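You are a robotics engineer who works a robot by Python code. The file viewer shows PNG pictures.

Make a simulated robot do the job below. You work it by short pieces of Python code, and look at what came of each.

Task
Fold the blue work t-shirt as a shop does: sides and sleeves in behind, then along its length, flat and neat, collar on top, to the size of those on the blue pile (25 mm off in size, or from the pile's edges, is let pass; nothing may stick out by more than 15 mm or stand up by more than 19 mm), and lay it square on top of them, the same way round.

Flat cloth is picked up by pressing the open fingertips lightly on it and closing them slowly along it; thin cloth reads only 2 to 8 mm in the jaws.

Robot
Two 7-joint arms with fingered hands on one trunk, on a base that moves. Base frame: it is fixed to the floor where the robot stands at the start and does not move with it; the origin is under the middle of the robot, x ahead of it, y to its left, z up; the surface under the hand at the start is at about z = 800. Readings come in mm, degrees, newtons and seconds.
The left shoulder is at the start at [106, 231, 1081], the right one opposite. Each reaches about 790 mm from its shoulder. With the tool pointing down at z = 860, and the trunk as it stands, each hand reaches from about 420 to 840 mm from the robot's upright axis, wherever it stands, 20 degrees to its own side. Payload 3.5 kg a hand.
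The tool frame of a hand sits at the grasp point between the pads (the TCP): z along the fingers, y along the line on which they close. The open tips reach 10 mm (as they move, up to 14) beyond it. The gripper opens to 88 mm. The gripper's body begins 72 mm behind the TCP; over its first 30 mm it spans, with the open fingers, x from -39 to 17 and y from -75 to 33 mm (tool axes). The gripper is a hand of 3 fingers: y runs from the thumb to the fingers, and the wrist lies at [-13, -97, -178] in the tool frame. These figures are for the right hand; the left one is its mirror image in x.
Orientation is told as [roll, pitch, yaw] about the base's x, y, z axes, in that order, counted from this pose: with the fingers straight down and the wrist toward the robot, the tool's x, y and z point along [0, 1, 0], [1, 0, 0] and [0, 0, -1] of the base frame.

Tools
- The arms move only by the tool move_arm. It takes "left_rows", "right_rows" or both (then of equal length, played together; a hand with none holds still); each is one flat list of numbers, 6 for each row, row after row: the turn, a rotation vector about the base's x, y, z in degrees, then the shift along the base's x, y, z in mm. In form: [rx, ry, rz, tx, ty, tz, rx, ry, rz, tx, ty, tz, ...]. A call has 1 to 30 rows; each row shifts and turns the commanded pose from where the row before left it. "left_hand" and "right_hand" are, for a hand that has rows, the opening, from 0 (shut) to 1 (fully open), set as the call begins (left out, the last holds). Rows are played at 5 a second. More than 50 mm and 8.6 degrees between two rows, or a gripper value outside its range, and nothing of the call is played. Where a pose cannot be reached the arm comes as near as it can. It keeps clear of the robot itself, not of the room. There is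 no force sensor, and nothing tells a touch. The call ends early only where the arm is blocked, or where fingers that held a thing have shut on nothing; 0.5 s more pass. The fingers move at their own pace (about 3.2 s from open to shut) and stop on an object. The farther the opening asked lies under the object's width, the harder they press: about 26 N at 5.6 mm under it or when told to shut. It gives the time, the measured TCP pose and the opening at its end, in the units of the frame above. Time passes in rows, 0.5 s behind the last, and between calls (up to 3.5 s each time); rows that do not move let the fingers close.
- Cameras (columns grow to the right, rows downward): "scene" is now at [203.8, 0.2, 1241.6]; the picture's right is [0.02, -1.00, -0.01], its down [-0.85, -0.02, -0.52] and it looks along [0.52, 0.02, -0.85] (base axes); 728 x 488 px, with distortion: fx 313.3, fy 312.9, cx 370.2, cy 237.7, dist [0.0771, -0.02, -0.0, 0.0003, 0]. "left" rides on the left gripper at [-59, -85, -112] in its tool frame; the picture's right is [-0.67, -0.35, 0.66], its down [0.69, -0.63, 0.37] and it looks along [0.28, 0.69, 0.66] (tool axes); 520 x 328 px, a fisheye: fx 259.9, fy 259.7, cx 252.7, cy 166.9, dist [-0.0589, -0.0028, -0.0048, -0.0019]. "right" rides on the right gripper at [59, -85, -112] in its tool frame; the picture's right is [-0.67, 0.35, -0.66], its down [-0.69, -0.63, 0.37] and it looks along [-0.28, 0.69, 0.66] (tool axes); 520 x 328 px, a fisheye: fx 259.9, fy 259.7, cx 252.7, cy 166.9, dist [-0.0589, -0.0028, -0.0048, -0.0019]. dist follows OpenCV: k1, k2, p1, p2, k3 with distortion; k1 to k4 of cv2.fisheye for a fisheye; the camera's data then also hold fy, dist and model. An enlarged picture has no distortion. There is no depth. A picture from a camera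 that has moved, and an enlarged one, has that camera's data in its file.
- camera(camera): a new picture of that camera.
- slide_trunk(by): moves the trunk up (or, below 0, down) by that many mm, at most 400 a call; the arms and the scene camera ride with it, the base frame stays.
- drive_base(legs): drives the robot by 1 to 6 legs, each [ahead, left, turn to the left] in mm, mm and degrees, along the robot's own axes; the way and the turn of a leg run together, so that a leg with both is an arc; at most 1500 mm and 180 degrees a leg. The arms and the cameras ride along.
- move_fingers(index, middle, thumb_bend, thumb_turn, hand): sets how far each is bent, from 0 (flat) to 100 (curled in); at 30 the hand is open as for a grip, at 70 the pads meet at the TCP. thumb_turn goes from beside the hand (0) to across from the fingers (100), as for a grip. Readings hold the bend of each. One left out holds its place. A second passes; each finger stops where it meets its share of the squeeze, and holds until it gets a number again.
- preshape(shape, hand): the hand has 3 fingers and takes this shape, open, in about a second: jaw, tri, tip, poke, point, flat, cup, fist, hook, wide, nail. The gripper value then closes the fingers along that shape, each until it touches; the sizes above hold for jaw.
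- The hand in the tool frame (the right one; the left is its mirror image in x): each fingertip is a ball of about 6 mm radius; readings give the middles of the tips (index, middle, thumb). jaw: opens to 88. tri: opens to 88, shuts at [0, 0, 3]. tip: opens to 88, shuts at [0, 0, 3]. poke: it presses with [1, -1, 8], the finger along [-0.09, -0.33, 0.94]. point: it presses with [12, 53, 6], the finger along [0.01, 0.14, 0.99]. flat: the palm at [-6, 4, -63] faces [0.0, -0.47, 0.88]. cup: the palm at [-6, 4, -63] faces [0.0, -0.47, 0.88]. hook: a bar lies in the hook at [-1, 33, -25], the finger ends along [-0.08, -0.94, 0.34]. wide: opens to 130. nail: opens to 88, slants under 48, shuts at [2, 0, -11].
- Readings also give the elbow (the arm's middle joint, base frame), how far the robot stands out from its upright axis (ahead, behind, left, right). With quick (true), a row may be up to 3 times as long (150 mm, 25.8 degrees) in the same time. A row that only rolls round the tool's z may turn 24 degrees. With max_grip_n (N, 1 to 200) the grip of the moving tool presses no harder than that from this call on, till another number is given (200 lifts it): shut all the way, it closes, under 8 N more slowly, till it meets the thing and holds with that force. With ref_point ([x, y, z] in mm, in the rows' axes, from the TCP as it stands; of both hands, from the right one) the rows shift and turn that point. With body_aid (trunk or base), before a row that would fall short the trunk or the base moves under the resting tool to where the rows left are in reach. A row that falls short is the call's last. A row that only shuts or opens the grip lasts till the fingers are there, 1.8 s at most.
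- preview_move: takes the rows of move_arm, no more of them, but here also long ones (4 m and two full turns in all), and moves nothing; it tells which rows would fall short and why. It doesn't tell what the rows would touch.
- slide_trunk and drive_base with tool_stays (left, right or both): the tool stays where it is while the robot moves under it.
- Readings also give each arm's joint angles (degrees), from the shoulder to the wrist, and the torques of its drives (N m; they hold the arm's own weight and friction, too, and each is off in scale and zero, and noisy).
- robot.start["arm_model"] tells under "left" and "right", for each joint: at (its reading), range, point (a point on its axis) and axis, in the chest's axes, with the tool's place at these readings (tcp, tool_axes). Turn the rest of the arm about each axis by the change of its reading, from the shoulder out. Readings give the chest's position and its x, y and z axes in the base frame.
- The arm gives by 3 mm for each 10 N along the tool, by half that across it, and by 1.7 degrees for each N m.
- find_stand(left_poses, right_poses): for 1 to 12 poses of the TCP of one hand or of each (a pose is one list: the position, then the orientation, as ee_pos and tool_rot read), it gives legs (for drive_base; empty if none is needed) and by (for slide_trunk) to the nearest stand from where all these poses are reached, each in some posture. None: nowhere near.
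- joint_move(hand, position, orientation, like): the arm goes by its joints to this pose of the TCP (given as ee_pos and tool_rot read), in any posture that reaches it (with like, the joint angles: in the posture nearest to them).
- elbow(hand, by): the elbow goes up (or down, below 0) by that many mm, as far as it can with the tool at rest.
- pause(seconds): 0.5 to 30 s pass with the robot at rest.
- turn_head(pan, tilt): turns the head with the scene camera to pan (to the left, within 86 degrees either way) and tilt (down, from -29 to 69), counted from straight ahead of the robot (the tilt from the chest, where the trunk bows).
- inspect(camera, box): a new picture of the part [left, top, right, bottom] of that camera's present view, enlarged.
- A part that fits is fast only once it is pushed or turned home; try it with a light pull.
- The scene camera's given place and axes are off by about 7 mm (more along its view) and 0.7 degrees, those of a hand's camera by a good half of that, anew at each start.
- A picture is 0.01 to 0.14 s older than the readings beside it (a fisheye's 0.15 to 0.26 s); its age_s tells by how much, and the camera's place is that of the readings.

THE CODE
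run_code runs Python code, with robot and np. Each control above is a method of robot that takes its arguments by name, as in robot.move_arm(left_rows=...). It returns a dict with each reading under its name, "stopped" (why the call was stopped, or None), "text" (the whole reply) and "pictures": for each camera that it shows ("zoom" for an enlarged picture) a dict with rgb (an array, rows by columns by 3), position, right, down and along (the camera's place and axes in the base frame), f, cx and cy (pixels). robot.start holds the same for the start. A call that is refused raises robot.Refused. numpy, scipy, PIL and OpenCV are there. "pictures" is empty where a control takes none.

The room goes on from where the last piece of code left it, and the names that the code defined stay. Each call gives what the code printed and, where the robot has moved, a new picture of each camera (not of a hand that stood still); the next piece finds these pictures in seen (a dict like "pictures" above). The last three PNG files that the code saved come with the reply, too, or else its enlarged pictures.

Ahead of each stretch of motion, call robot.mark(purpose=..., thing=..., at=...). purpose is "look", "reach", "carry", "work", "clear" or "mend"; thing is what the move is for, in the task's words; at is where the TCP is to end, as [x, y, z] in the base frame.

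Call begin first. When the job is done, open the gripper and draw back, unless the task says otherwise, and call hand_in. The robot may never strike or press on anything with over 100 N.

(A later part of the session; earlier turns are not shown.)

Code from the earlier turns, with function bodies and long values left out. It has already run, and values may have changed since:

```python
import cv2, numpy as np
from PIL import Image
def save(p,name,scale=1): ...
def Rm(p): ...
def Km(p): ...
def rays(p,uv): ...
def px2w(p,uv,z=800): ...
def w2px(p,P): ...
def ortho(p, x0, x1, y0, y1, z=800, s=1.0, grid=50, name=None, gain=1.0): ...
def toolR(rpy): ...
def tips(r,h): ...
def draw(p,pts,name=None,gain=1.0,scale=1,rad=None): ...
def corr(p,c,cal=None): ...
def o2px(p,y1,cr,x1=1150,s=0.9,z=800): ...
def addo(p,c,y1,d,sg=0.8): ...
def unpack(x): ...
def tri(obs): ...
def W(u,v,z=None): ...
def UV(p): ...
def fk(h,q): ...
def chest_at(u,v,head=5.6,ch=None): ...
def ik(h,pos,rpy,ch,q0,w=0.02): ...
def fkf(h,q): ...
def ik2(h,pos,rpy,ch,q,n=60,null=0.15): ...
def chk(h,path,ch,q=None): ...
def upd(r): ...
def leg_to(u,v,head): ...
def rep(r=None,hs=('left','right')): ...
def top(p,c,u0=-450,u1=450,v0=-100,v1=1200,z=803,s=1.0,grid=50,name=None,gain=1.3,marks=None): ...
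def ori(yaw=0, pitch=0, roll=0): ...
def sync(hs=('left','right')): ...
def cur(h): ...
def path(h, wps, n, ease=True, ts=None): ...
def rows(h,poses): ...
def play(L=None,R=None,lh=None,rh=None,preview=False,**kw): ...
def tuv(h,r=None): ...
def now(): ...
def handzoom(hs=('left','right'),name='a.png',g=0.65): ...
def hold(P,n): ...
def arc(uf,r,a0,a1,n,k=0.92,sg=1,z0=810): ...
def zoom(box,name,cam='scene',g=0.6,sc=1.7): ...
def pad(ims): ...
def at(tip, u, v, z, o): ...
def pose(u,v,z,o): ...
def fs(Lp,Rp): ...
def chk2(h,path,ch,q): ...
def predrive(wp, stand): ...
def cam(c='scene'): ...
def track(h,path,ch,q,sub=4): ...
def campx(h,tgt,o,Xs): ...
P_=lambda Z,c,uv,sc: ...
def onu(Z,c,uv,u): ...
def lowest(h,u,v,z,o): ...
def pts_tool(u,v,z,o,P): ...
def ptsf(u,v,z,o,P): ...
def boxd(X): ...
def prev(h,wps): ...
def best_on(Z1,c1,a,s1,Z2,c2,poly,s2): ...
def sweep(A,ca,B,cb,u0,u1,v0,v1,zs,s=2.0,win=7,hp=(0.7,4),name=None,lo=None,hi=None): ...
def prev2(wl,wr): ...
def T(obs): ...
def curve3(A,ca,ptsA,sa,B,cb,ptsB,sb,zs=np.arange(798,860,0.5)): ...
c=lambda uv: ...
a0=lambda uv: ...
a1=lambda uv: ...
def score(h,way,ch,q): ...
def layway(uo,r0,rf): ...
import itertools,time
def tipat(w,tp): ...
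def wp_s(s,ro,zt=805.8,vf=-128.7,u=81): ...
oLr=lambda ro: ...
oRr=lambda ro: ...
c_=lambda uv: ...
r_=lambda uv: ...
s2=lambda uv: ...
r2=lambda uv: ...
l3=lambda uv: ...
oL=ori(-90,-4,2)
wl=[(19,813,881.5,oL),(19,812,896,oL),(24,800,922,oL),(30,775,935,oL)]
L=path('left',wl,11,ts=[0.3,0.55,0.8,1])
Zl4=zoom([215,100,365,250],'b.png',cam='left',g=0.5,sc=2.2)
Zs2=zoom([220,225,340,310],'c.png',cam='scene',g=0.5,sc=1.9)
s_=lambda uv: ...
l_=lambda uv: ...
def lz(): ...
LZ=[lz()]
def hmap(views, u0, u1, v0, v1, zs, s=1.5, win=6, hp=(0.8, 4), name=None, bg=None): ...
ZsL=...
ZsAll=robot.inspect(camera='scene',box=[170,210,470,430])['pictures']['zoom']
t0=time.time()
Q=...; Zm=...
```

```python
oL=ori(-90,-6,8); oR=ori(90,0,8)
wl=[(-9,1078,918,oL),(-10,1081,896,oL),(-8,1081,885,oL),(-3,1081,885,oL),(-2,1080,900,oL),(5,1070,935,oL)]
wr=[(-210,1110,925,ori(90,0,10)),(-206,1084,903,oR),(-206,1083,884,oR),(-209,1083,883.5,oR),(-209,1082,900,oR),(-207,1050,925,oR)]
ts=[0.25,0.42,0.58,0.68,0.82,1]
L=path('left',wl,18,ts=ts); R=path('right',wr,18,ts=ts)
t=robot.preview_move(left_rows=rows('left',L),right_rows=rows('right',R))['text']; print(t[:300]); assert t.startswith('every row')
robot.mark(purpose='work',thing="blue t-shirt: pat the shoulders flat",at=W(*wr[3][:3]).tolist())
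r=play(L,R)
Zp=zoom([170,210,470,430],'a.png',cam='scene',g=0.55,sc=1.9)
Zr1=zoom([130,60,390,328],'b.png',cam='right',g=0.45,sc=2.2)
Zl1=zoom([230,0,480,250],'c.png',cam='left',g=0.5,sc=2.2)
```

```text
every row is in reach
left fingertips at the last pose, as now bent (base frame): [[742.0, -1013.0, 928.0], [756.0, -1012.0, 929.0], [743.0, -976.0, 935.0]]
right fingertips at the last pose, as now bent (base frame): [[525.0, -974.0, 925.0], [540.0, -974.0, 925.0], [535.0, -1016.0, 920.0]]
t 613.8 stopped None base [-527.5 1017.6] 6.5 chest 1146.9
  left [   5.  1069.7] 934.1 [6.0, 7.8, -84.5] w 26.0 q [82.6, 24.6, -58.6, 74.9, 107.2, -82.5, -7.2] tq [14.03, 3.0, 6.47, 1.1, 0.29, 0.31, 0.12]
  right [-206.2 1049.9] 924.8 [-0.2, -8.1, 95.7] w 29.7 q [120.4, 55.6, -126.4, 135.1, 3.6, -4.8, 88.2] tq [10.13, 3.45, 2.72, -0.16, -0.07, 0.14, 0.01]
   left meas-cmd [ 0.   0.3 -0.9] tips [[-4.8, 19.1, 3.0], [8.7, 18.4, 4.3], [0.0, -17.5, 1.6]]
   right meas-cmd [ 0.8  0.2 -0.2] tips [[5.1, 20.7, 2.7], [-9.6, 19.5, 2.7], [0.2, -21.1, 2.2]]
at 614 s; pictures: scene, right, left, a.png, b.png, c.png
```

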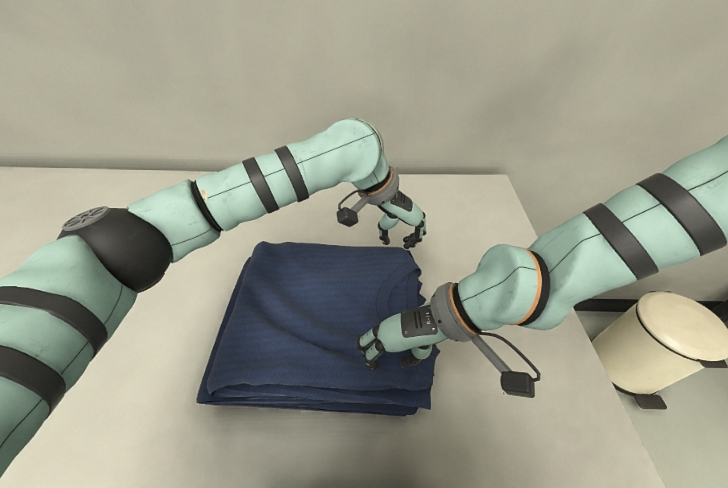

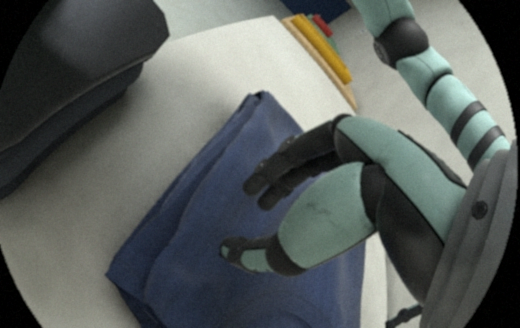

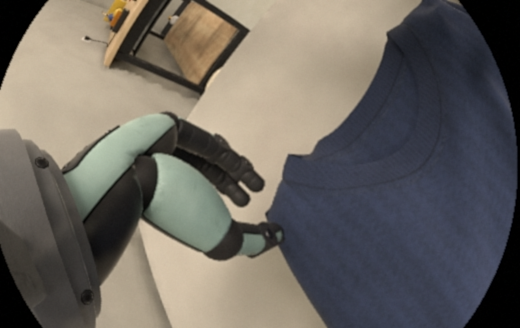

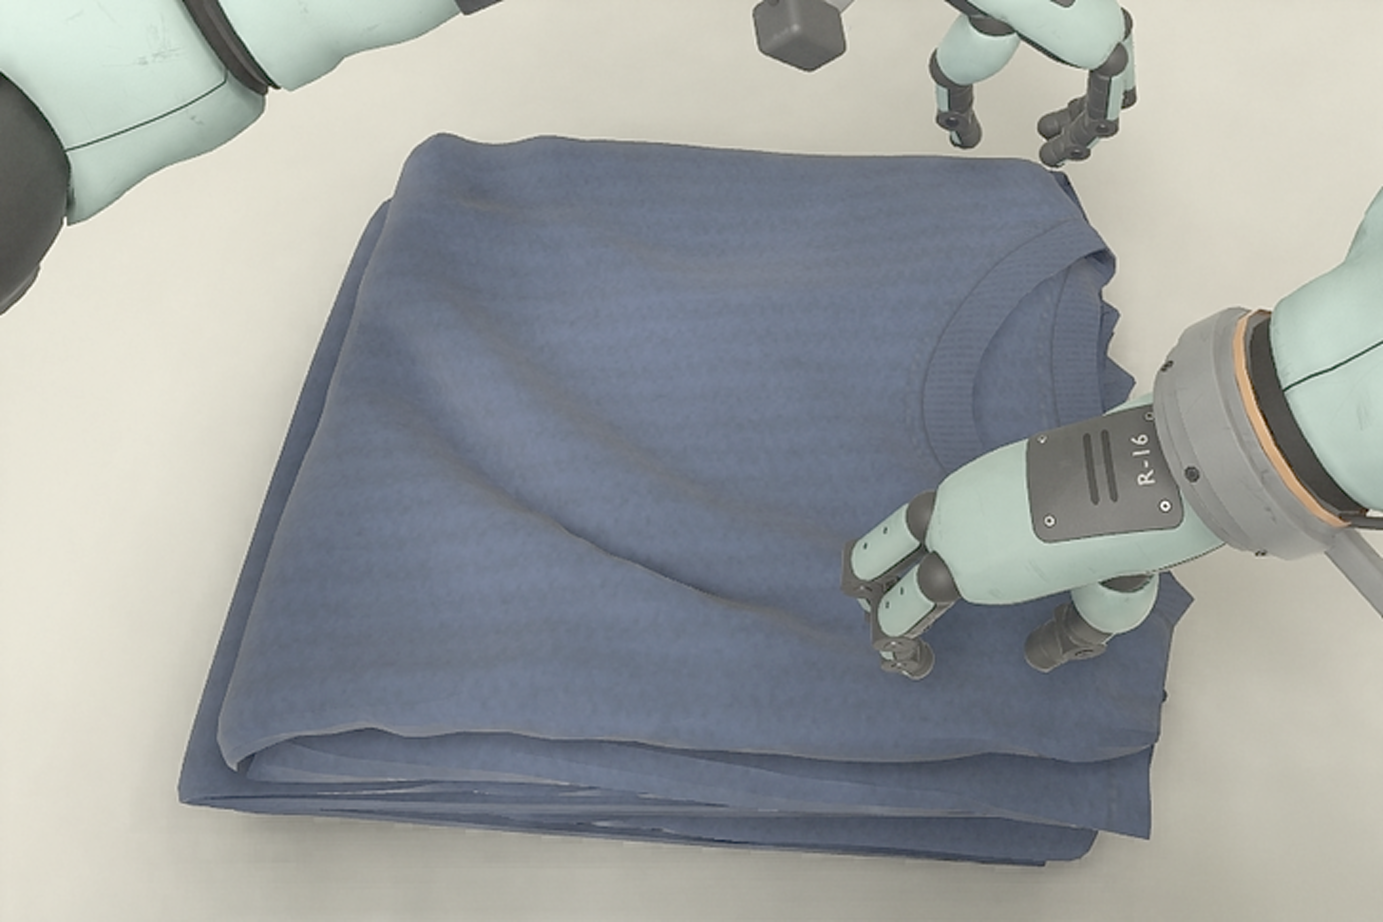

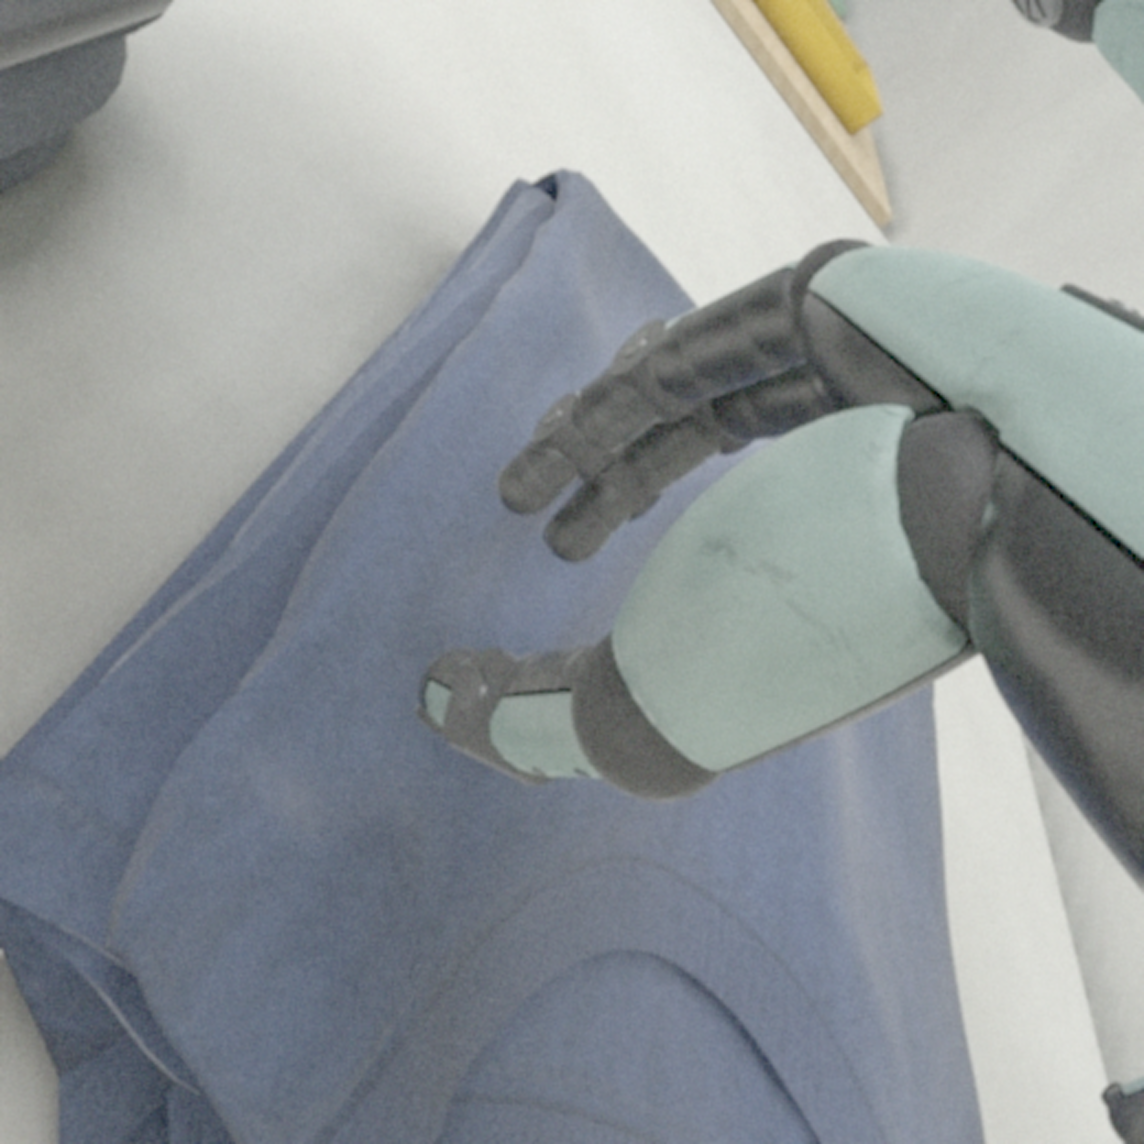

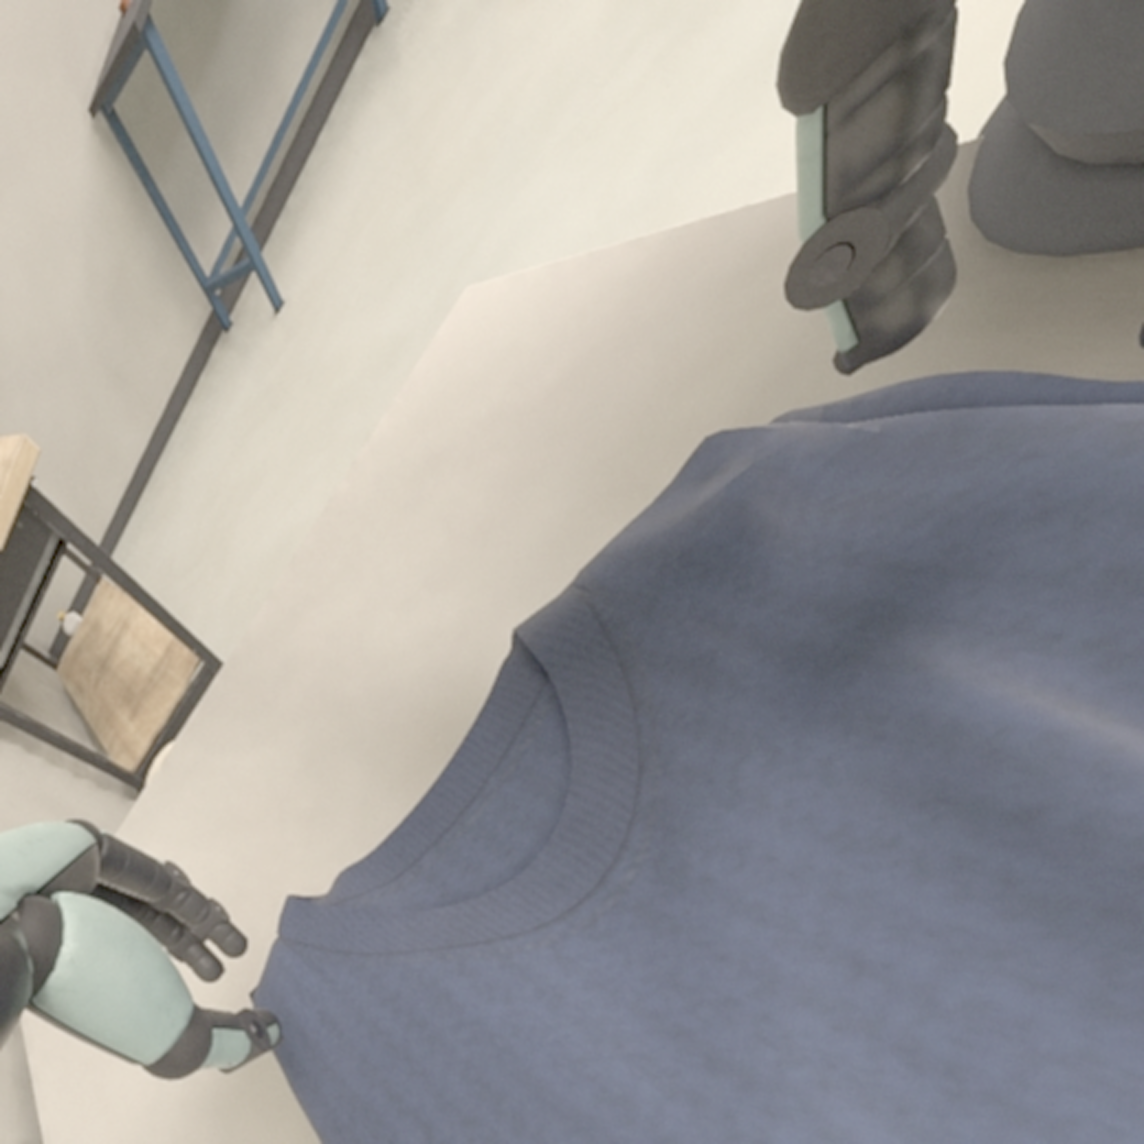

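```python
oR=ori(90,0,2)
wr=[(-200,950,916,ori(90,0,4)),(-198,925,900,oR),(-199,924,885,oR),(-206,924,885,oR),(-205,912,908,oR),(-203,870,910,oR),(-203,861,897,oR),(-204,860,885,oR),(-210,860,885,oR),(-210,864,905,oR),(-212,900,945,ori(90,0,6))]
ts=np.cumsum([4,2,2,2,2,2.5,1.5,2,2,2,3]); ts=ts/ts[-1]
R=path('right',wr,25,ts=ts)
wl=[(30,960,965,ori(-90,-6,6)),(50,760,955,ori(-90,-4,0))]
L=hold(path('left',wl,16),9)
t=robot.preview_move(left_rows=rows('left',L),right_rows=rows('right',R))['text']; print(t[:300]); assert t.startswith('every row')
robot.mark(purpose='work',thing="blue t-shirt: pat the near side flat",at=W(*wr[8][:3]).tolist())
r=play(L,R,rh=0.7)
Zp=zoom([170,210,470,430],'a.png',cam='scene',g=0.55,sc=1.9)
RZ=[[robot.inspect(camera='right',box=b)['pictures']['zoom'] for b in ([100,180,250,328],[220,200,370,328],[150,80,300,230])]]
LZ=[lz()]
```

```text
every row is in reach
left fingertips at the last pose, as now bent (base frame): [[756.0, -701.0, 951.0], [770.0, -699.0, 951.0], [758.0, -663.0, 952.0]]
right fingertips at the last pose, as now bent (base frame): [[506.0, -826.0, 944.0], [520.0, -825.0, 944.0], [515.0, -867.0, 941.0]]
t 619.9 stopped None base [-527.5 1017.6] 6.5 chest 1146.9
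  left [ 50.2 760.3] 953.9 [3.9, 0.0, -84.5] w 26.0 q [67.1, 55.6, -41.0, 68.5, 136.6, -99.5, -39.6] tq [12.74, 7.21, 6.15, 1.38, 0.54, 0.27, 0.1]
  right [-211.7  900.2] 945.2 [-0.3, -6.0, 95.4] w 61.7 q [129.5, 27.6, -115.8, 119.7, 23.5, -9.6, 96.8] tq [11.59, 7.08, 2.83, -1.17, 0.0, 0.06, 0.04]
   left meas-cmd [ 0.3 -0.3 -1.1] tips [[-4.8, 19.1, 3.0], [8.7, 18.4, 4.3], [0.0, -17.5, 1.6]]
   right meas-cmd [ 0.4 -0.2  0.2] tips [[5.0, 36.9, 2.9], [-8.6, 35.0, 3.4], [-0.7, -38.2, 3.4]]
at 620 s; pictures: scene, right, left, a.png
```

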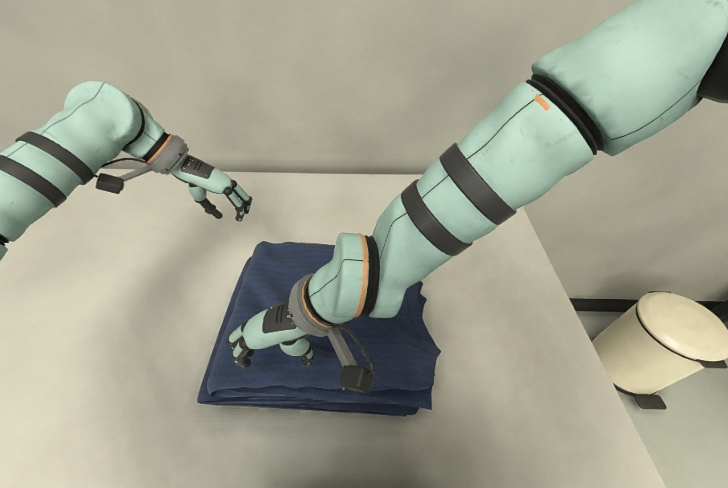

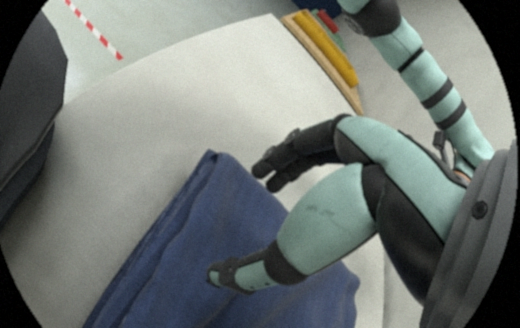

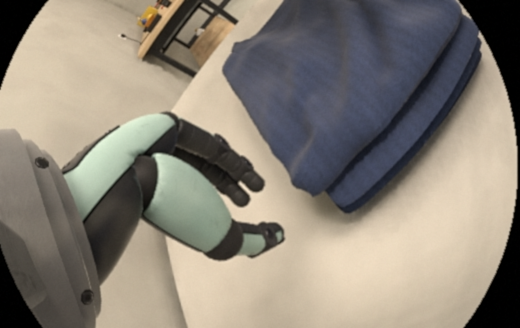

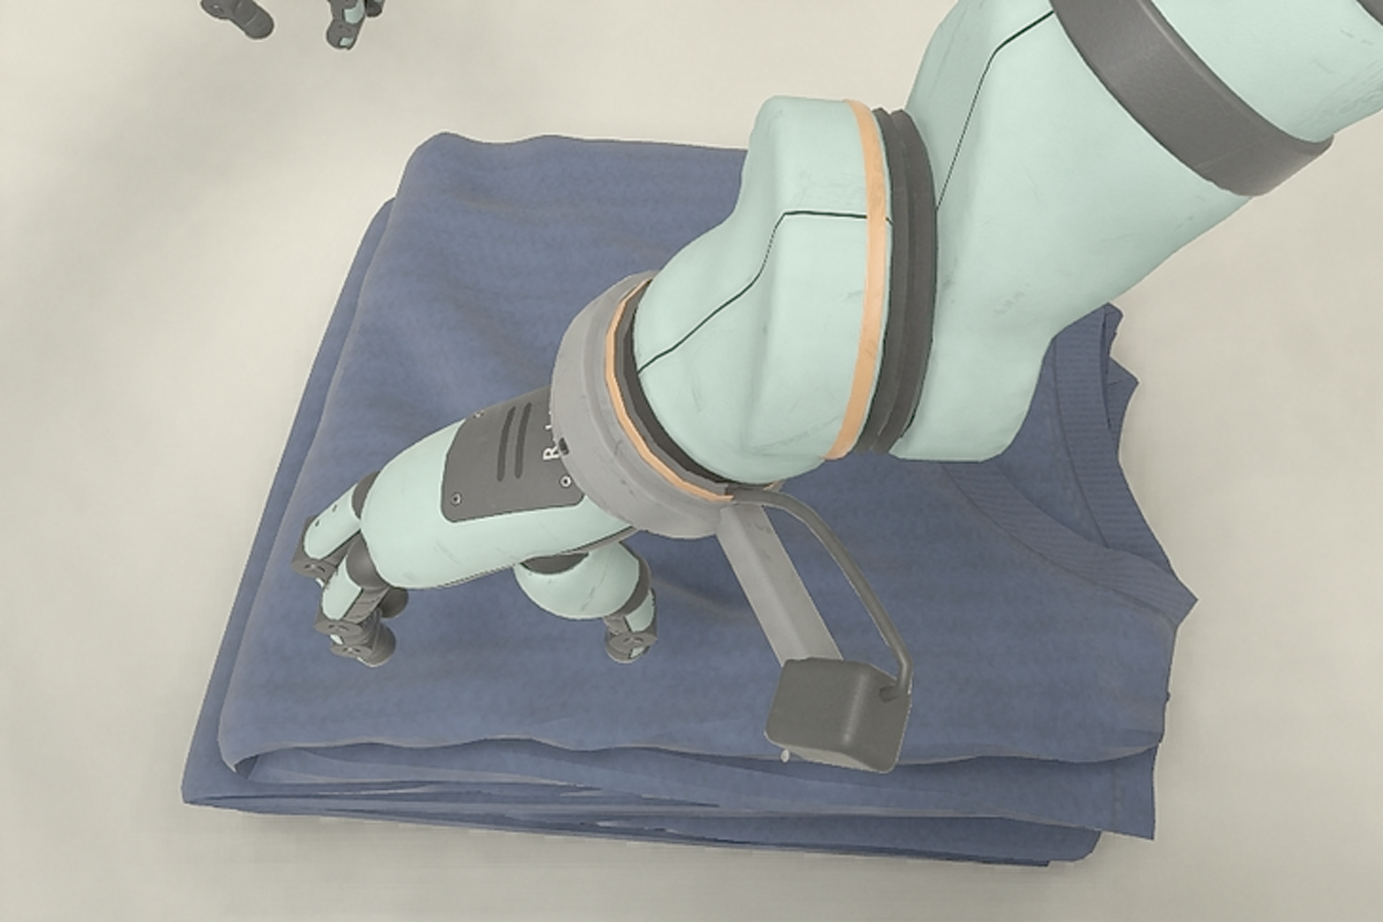

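```python
def rz(): return [robot.inspect(camera='right',box=b)['pictures']['zoom'] for b in ([100,180,250,328],[220,200,370,328],[150,80,300,230])]
w1=(-195,1040,975,ori(90,0,0)); w2=(-165,1200,985,ori(90,0,4))
print(prev('right',[w1,w2]))
robot.mark(purpose='clear',thing="blue t-shirt on the pile",at=W(*w2[:3]).tolist())
R=path('right',[w1],7); t=robot.preview_move(right_rows=rows('right',R))['text']; assert t.startswith('every row')
r=play(None,R,rh=1); RZ.append(rz())
R=path('right',[w2],8); t=robot.preview_move(right_rows=rows('right',R))['text']; print(t[:200]); assert t.startswith('every row')
r=play(None,R); RZ.append(rz())
Zp=zoom([170,210,470,430],'a.png',cam='scene',g=0.55,sc=1.9)
ZsL=[robot.inspect(camera='scene',box=b)['pictures']['zoom'] for b in ([190,230,330,325],[310,230,450,325],[190,315,330,415],[310,315,450,415])]
LZ.append(lz())
top(Zp,'scene',-270,100,720,1180,z=882,s=2.8,grid=25,name='b.png',gain=2);
```

```text
every row is in reach
t 621.8 stopped None base [-527.5 1017.6] 6.5 chest 1146.9
  right [-194.4 1039.7] 974.9 [-0.3, 0.1, 95.7] w 85.7 q [141.6, 47.2, -134.1, 131.9, 16.6, 6.0, 86.3] tq [10.47, 2.53, 2.12, -1.64, 0.13, 0.08, 0.05]
   right meas-cmd [ 0.6  0.4 -0.1] tips [[5.1, 49.1, 2.3], [-8.8, 49.8, 2.8], [0.0, -50.3, 1.1]]
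every row is in reach
right fingertips at the last pose, as now bent (base frame): [[579.0, -1092.0, 986.0], [593.0, -1089.0, 985.0], [594.0, -1190.0, 981.0]]
t 624.5 stopped None base [-527.5 1017.6] 6.5 chest 1146.9
  right [-164.9 1199.5] 985.1 [-0.1, -3.8, 95.6] w 85.7 q [139.5, 82.8, -145.5, 128.6, -31.9, 35.2, 91.1] tq [8.23, -3.07, 3.11, -1.22, 0.26, 0.03, 0.0]
   right meas-cmd [0.  0.5 0.1] tips [[5.1, 49.1, 2.3], [-8.8, 49.8, 2.8], [0.0, -50.3, 1.1]]
at 625 s; pictures: scene, right, a.png, b.png
```

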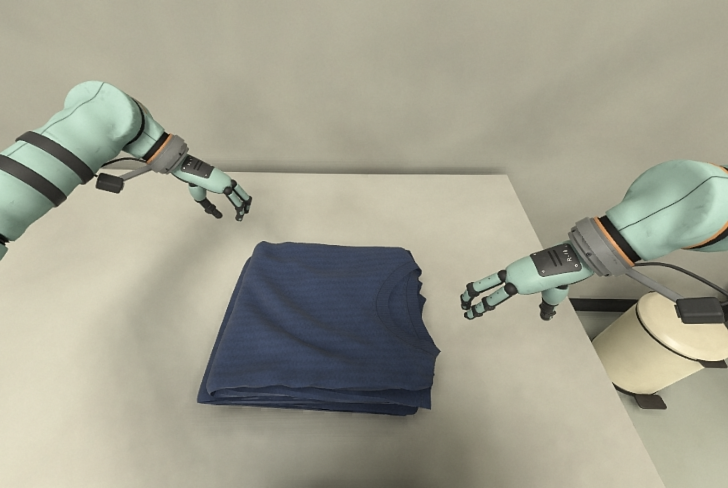

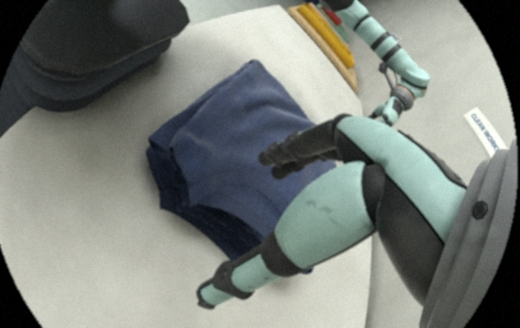

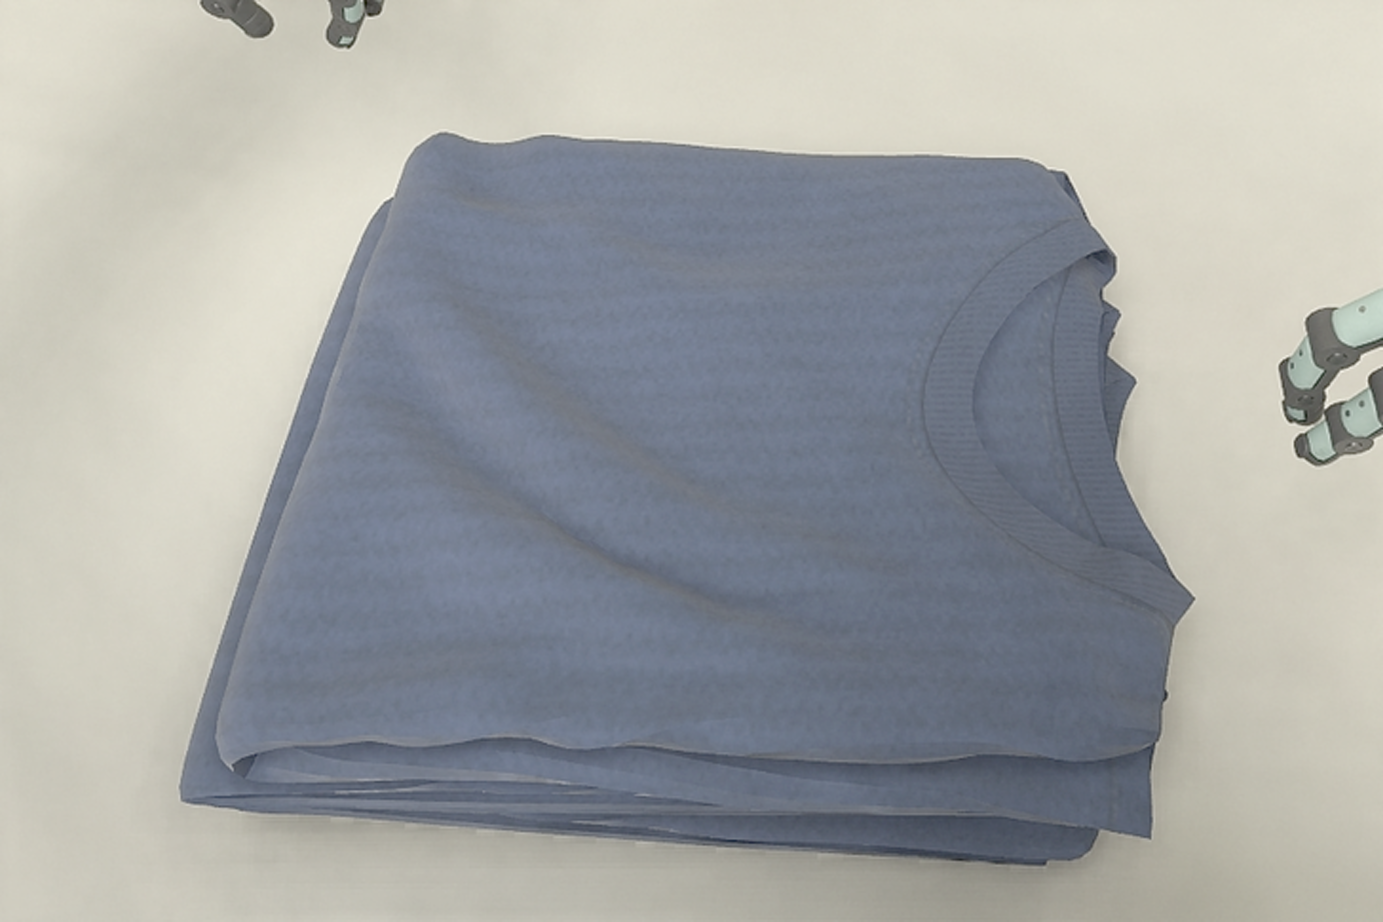

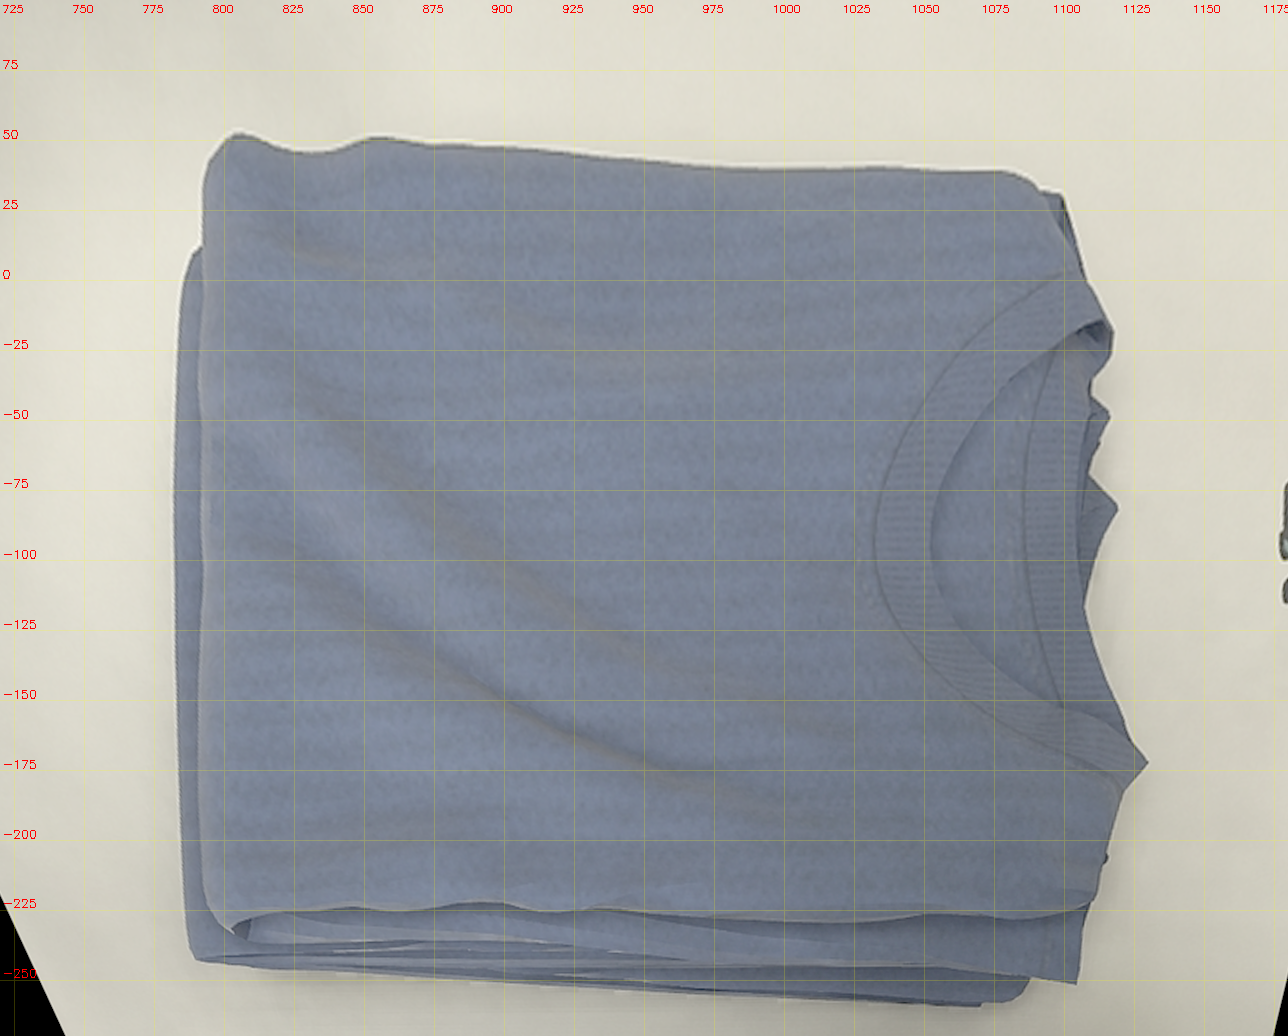

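```python
r=hmap([(v,'right') for v in RZ]+[(v[:4],'left') for v in LZ]+[(ZsL,'scene')],-255,65,775,1145,np.arange(858,912,1.5),name='a.png',bg=(Zp,'scene'))
print(type(r))
```

```text
<class 'tuple'>
at 625 s; pictures: a.png
```

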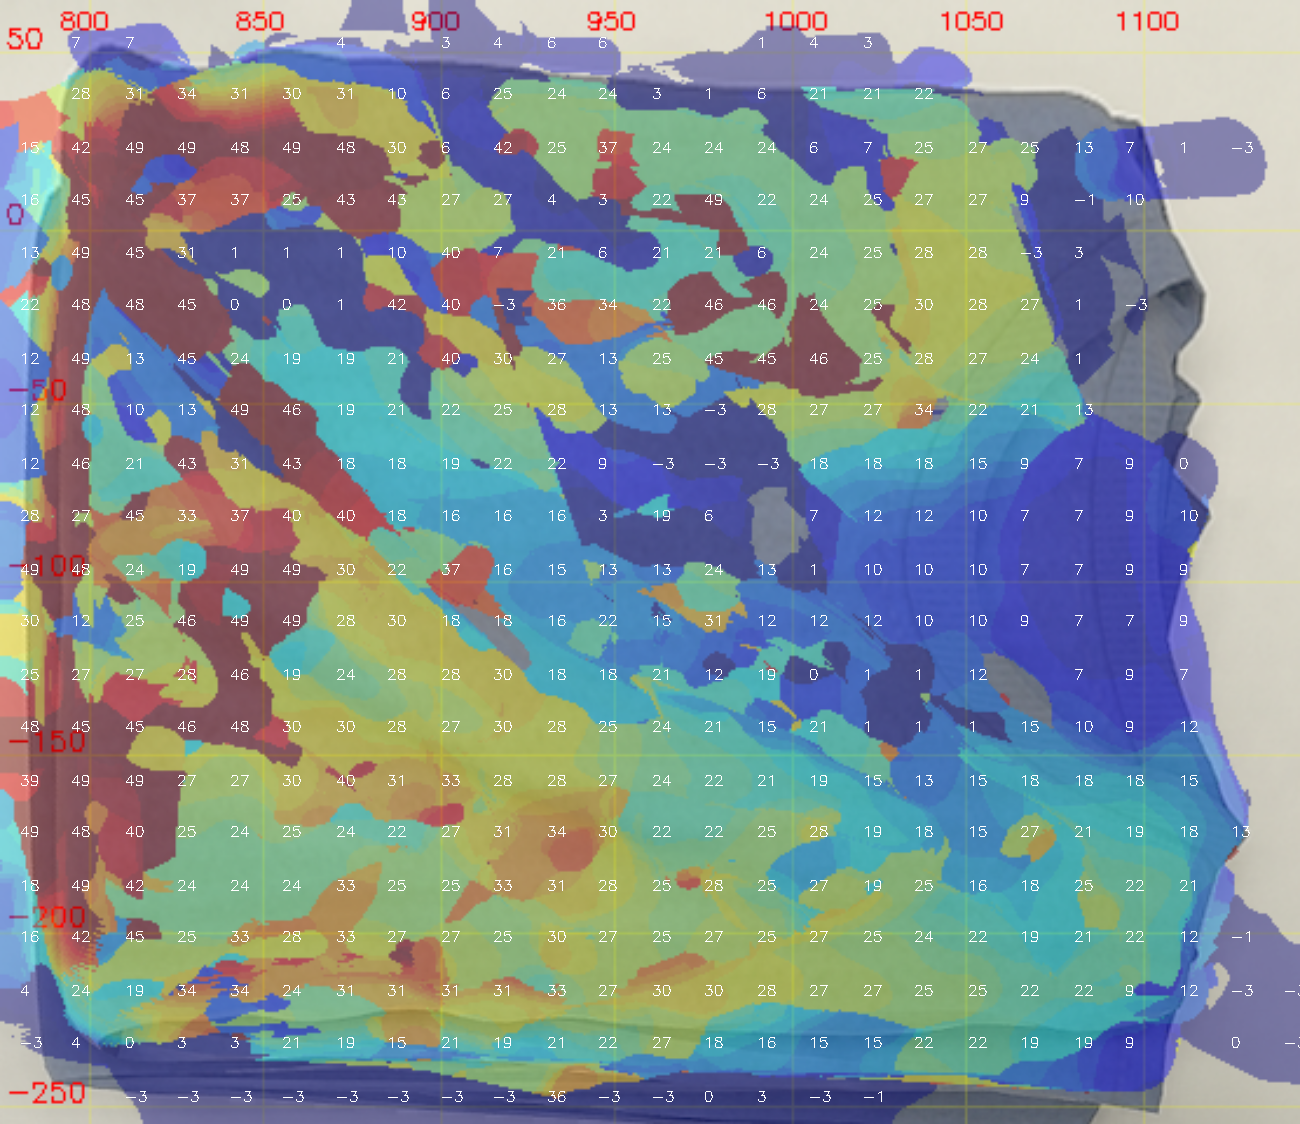

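```python
L=path('left',[(40,660,985,ori(-90,-4,0))],10)
p=robot.preview_move(left_rows=rows('left',L))
print(p['text'][:600])
print(len(RZ),len(LZ))
import inspect as I
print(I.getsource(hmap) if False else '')
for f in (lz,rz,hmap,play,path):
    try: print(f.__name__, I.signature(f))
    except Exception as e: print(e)
```

```text
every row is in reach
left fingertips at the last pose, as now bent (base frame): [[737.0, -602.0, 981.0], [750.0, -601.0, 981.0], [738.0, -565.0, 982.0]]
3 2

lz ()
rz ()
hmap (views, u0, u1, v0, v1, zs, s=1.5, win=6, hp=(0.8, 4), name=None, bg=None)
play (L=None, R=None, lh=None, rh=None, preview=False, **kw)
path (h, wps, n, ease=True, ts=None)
at 625 s; pictures: scene
```

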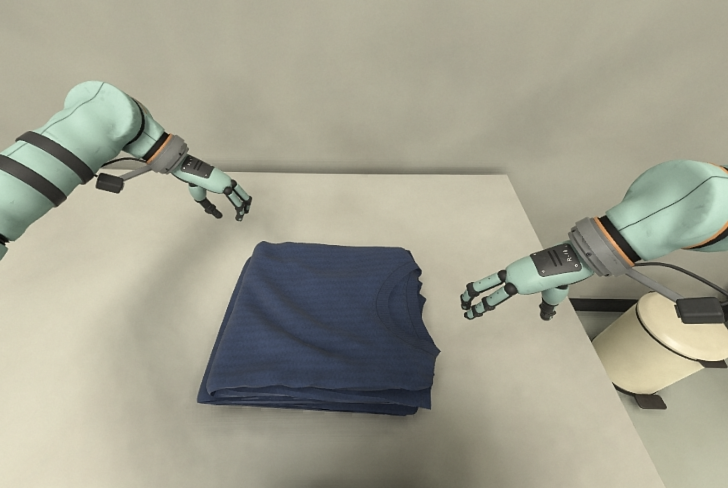

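```python
robot.mark(purpose='clear',thing='blue work t-shirt',at=W(40,660,985).tolist())
r=play(L,None,lh=1)
try: print(r['text'][:500])
except Exception as e: print(e)
z1=robot.inspect(camera='scene',box=[170,215,470,440])
```

```text
t 626.9 stopped None base [-527.5 1017.6] 6.5 chest 1146.9
  left [ 40.4 660.2] 984.8 [3.9, 0.0, -84.5] w 87.0 q [67.8, 62.8, -38.4, 58.6, 147.5, -112.8, -44.9] tq [12.89, 8.02, 5.48, 1.18, 0.54, 0.24, 0.12]
   left meas-cmd [ 0.4 -0.2 -0.2] tips [[-5.3, 47.5, 3.1], [10.7, 50.5, 3.2], [-0.1, -49.2, 0.9]]
clock: 626.9
left_ee_pos: [740.1, -583.1, 984.8]
left_tool_rot: [3.9, 0.0, -84.5]
left_gripper_width: 87.0
left_shape: jaw
left_bend: [31.0, 30.0, 33.0, 97.0]
left_fingertips: [[-5.3, 47.5, 3.1], [10.7, 50.5, 3.2], [-0.1, -49.2, 0.9]]
left_joint angles: [67.8, 62.8, -38.4, 58.6, 147.5, -112.8, -44.9]
left_joint torques: [12.89, 8.02, 5.48, 1.18, 0.54, 0.24, 0.12]
left_elbow: [445.0, -517.0, 1120.0]
right_ee_pos: [588.7, -1139.5, 985.0]
right_tool_rot: [-0.1, -3.8, 95.6]
right_gripper_width: 85.7
at 627 s; pictures: scene, left, 1066_zoom.png
```

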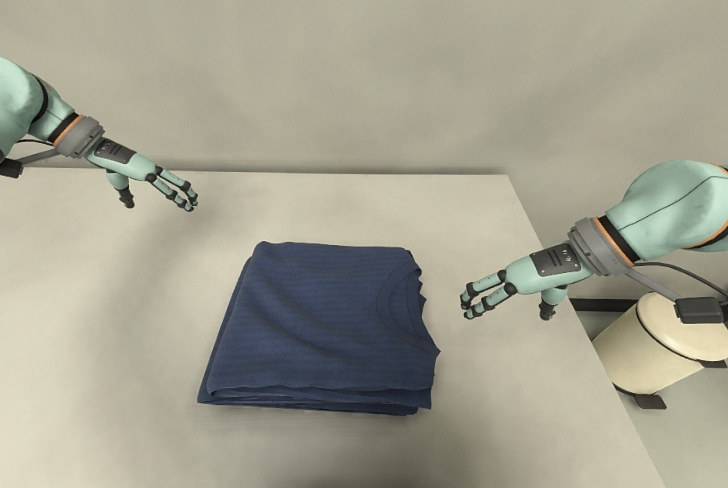

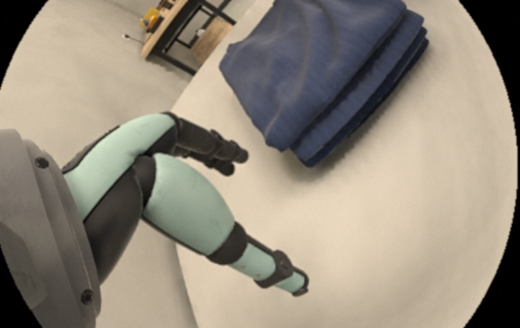

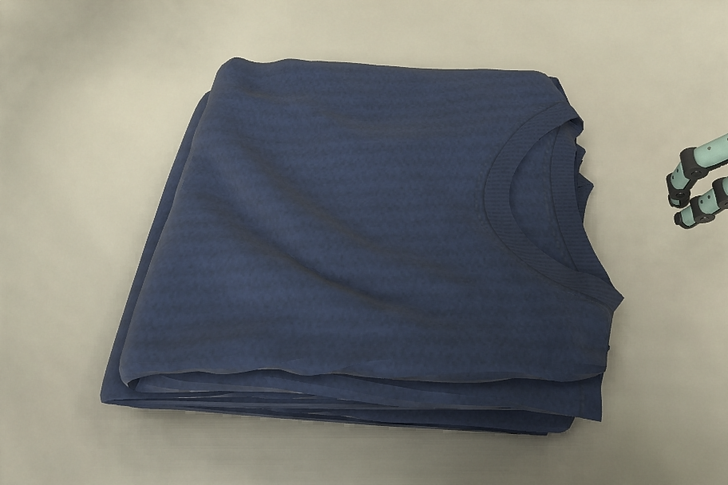

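```python
a=robot.inspect(camera='left',box=[200,0,460,175])
b=robot.camera(camera='right')
from PIL import Image
Image.fromarray(b['pictures']['right']['rgb']).resize((1040,656)).save('r.png')
Image.fromarray(a['pictures']['zoom']['rgb']).resize((1040,700)).save('l.png')
```

```text
at 627 s; pictures: r.png, l.png
```

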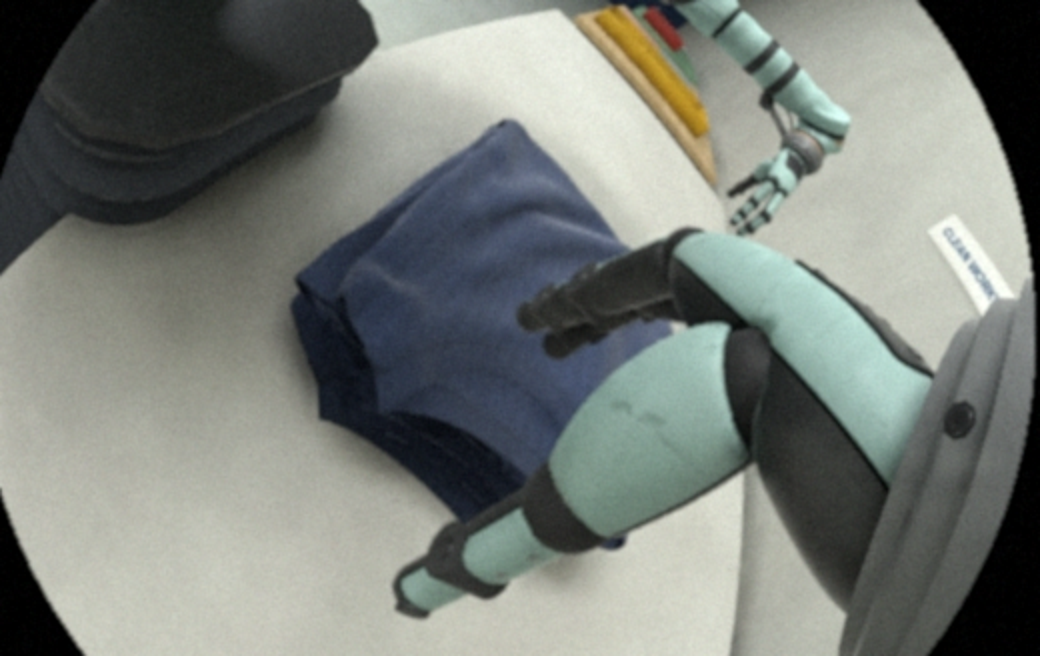

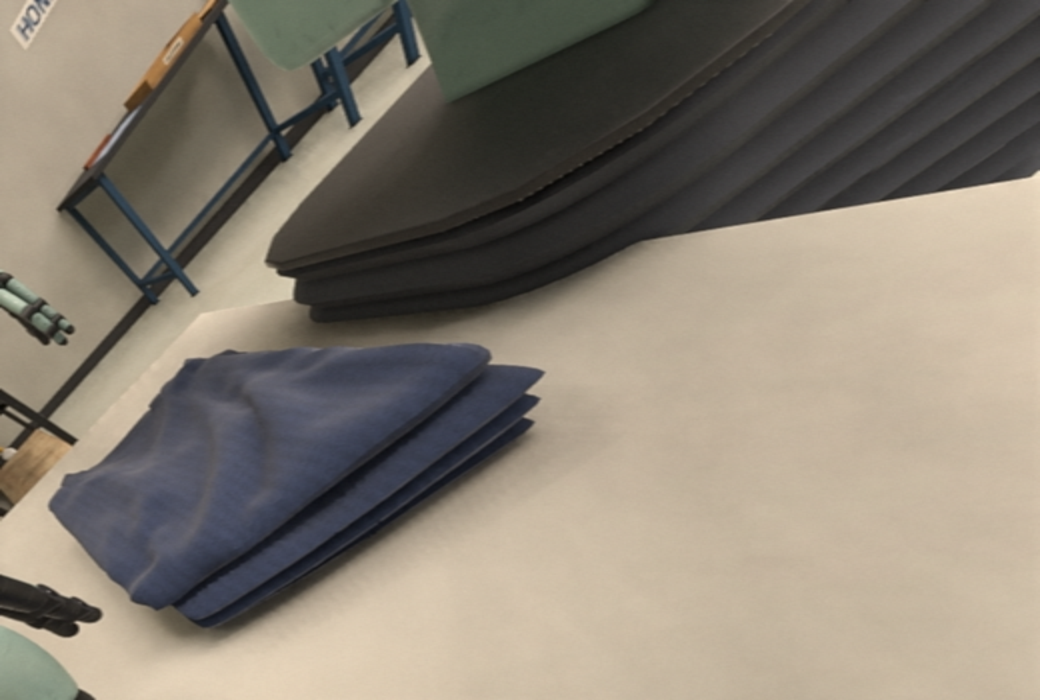

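```python
def zz(cam,boxes):
    out=[]
    for bx in boxes:
        p=robot.inspect(camera=cam,box=list(bx))['pictures']['zoom']
        out.append(p)
    return out
LF=zz('left',[(205,0,335,110),(310,0,440,110),(235,70,365,180)])
RF=zz('right',[(135,50,265,170),(220,50,350,170),(140,150,270,270)])
SF=zz('scene',[(185,230,325,335),(310,230,450,335),(185,320,325,425),(310,320,450,425)])
r=hmap([(LF,'left'),(RF,'right'),(SF,'scene')]+[(RZ[-1],'right')],-255,65,775,1145,np.arange(858,912,1.5),name='a.png',bg=(Zp,'scene'))
```

```text
at 627 s; pictures: a.png
```

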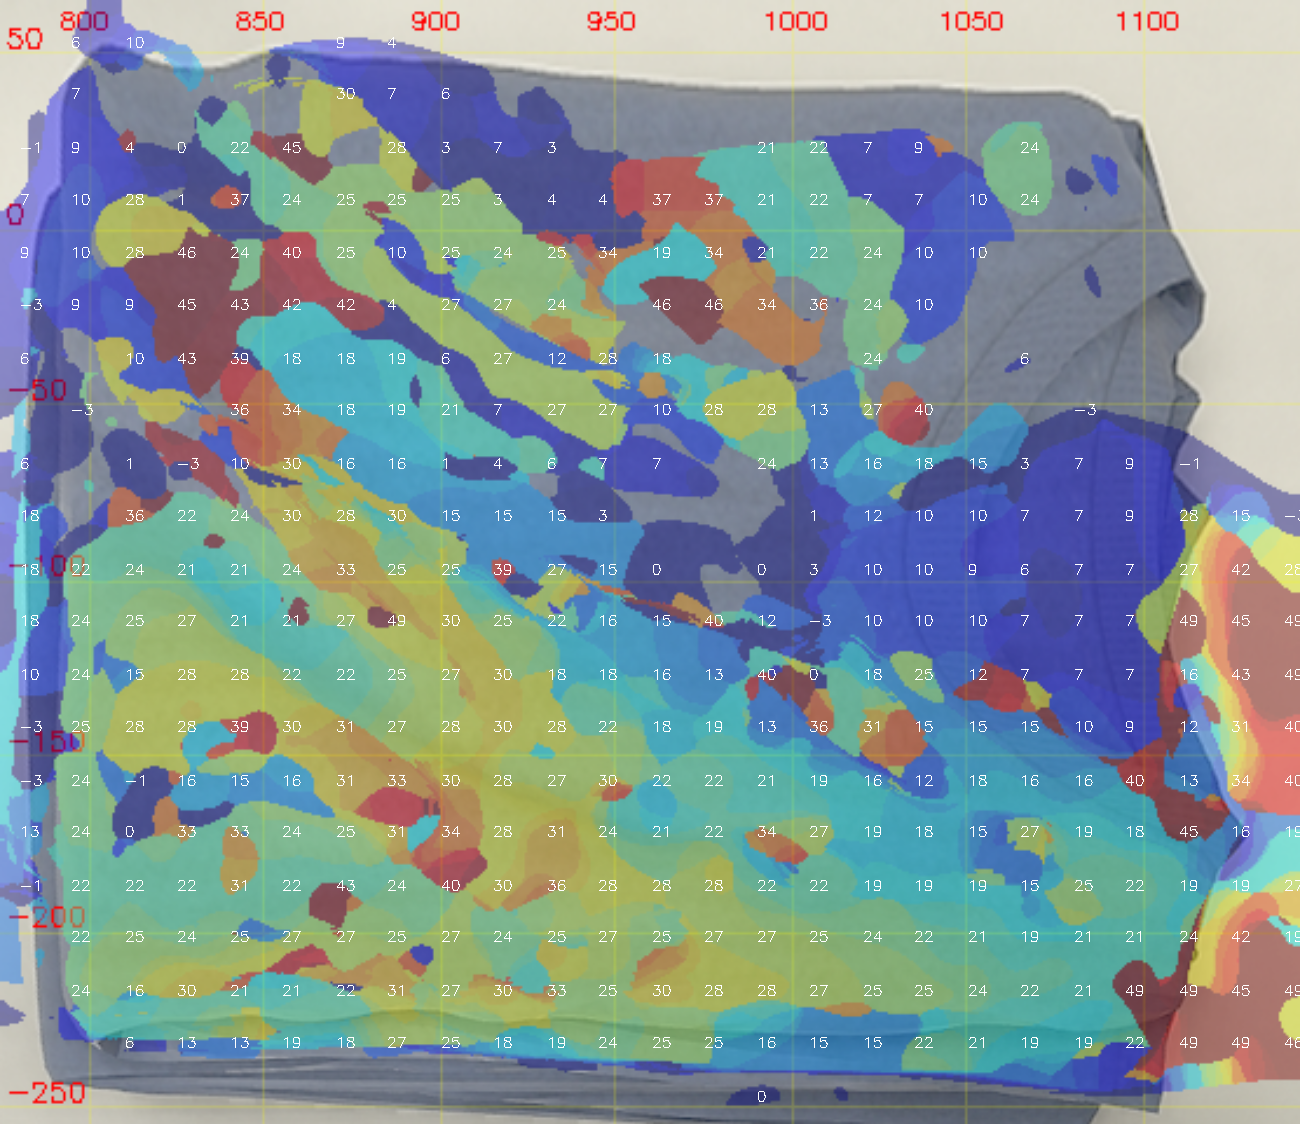

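Request:
hand_in()

```text
Handed in.
```

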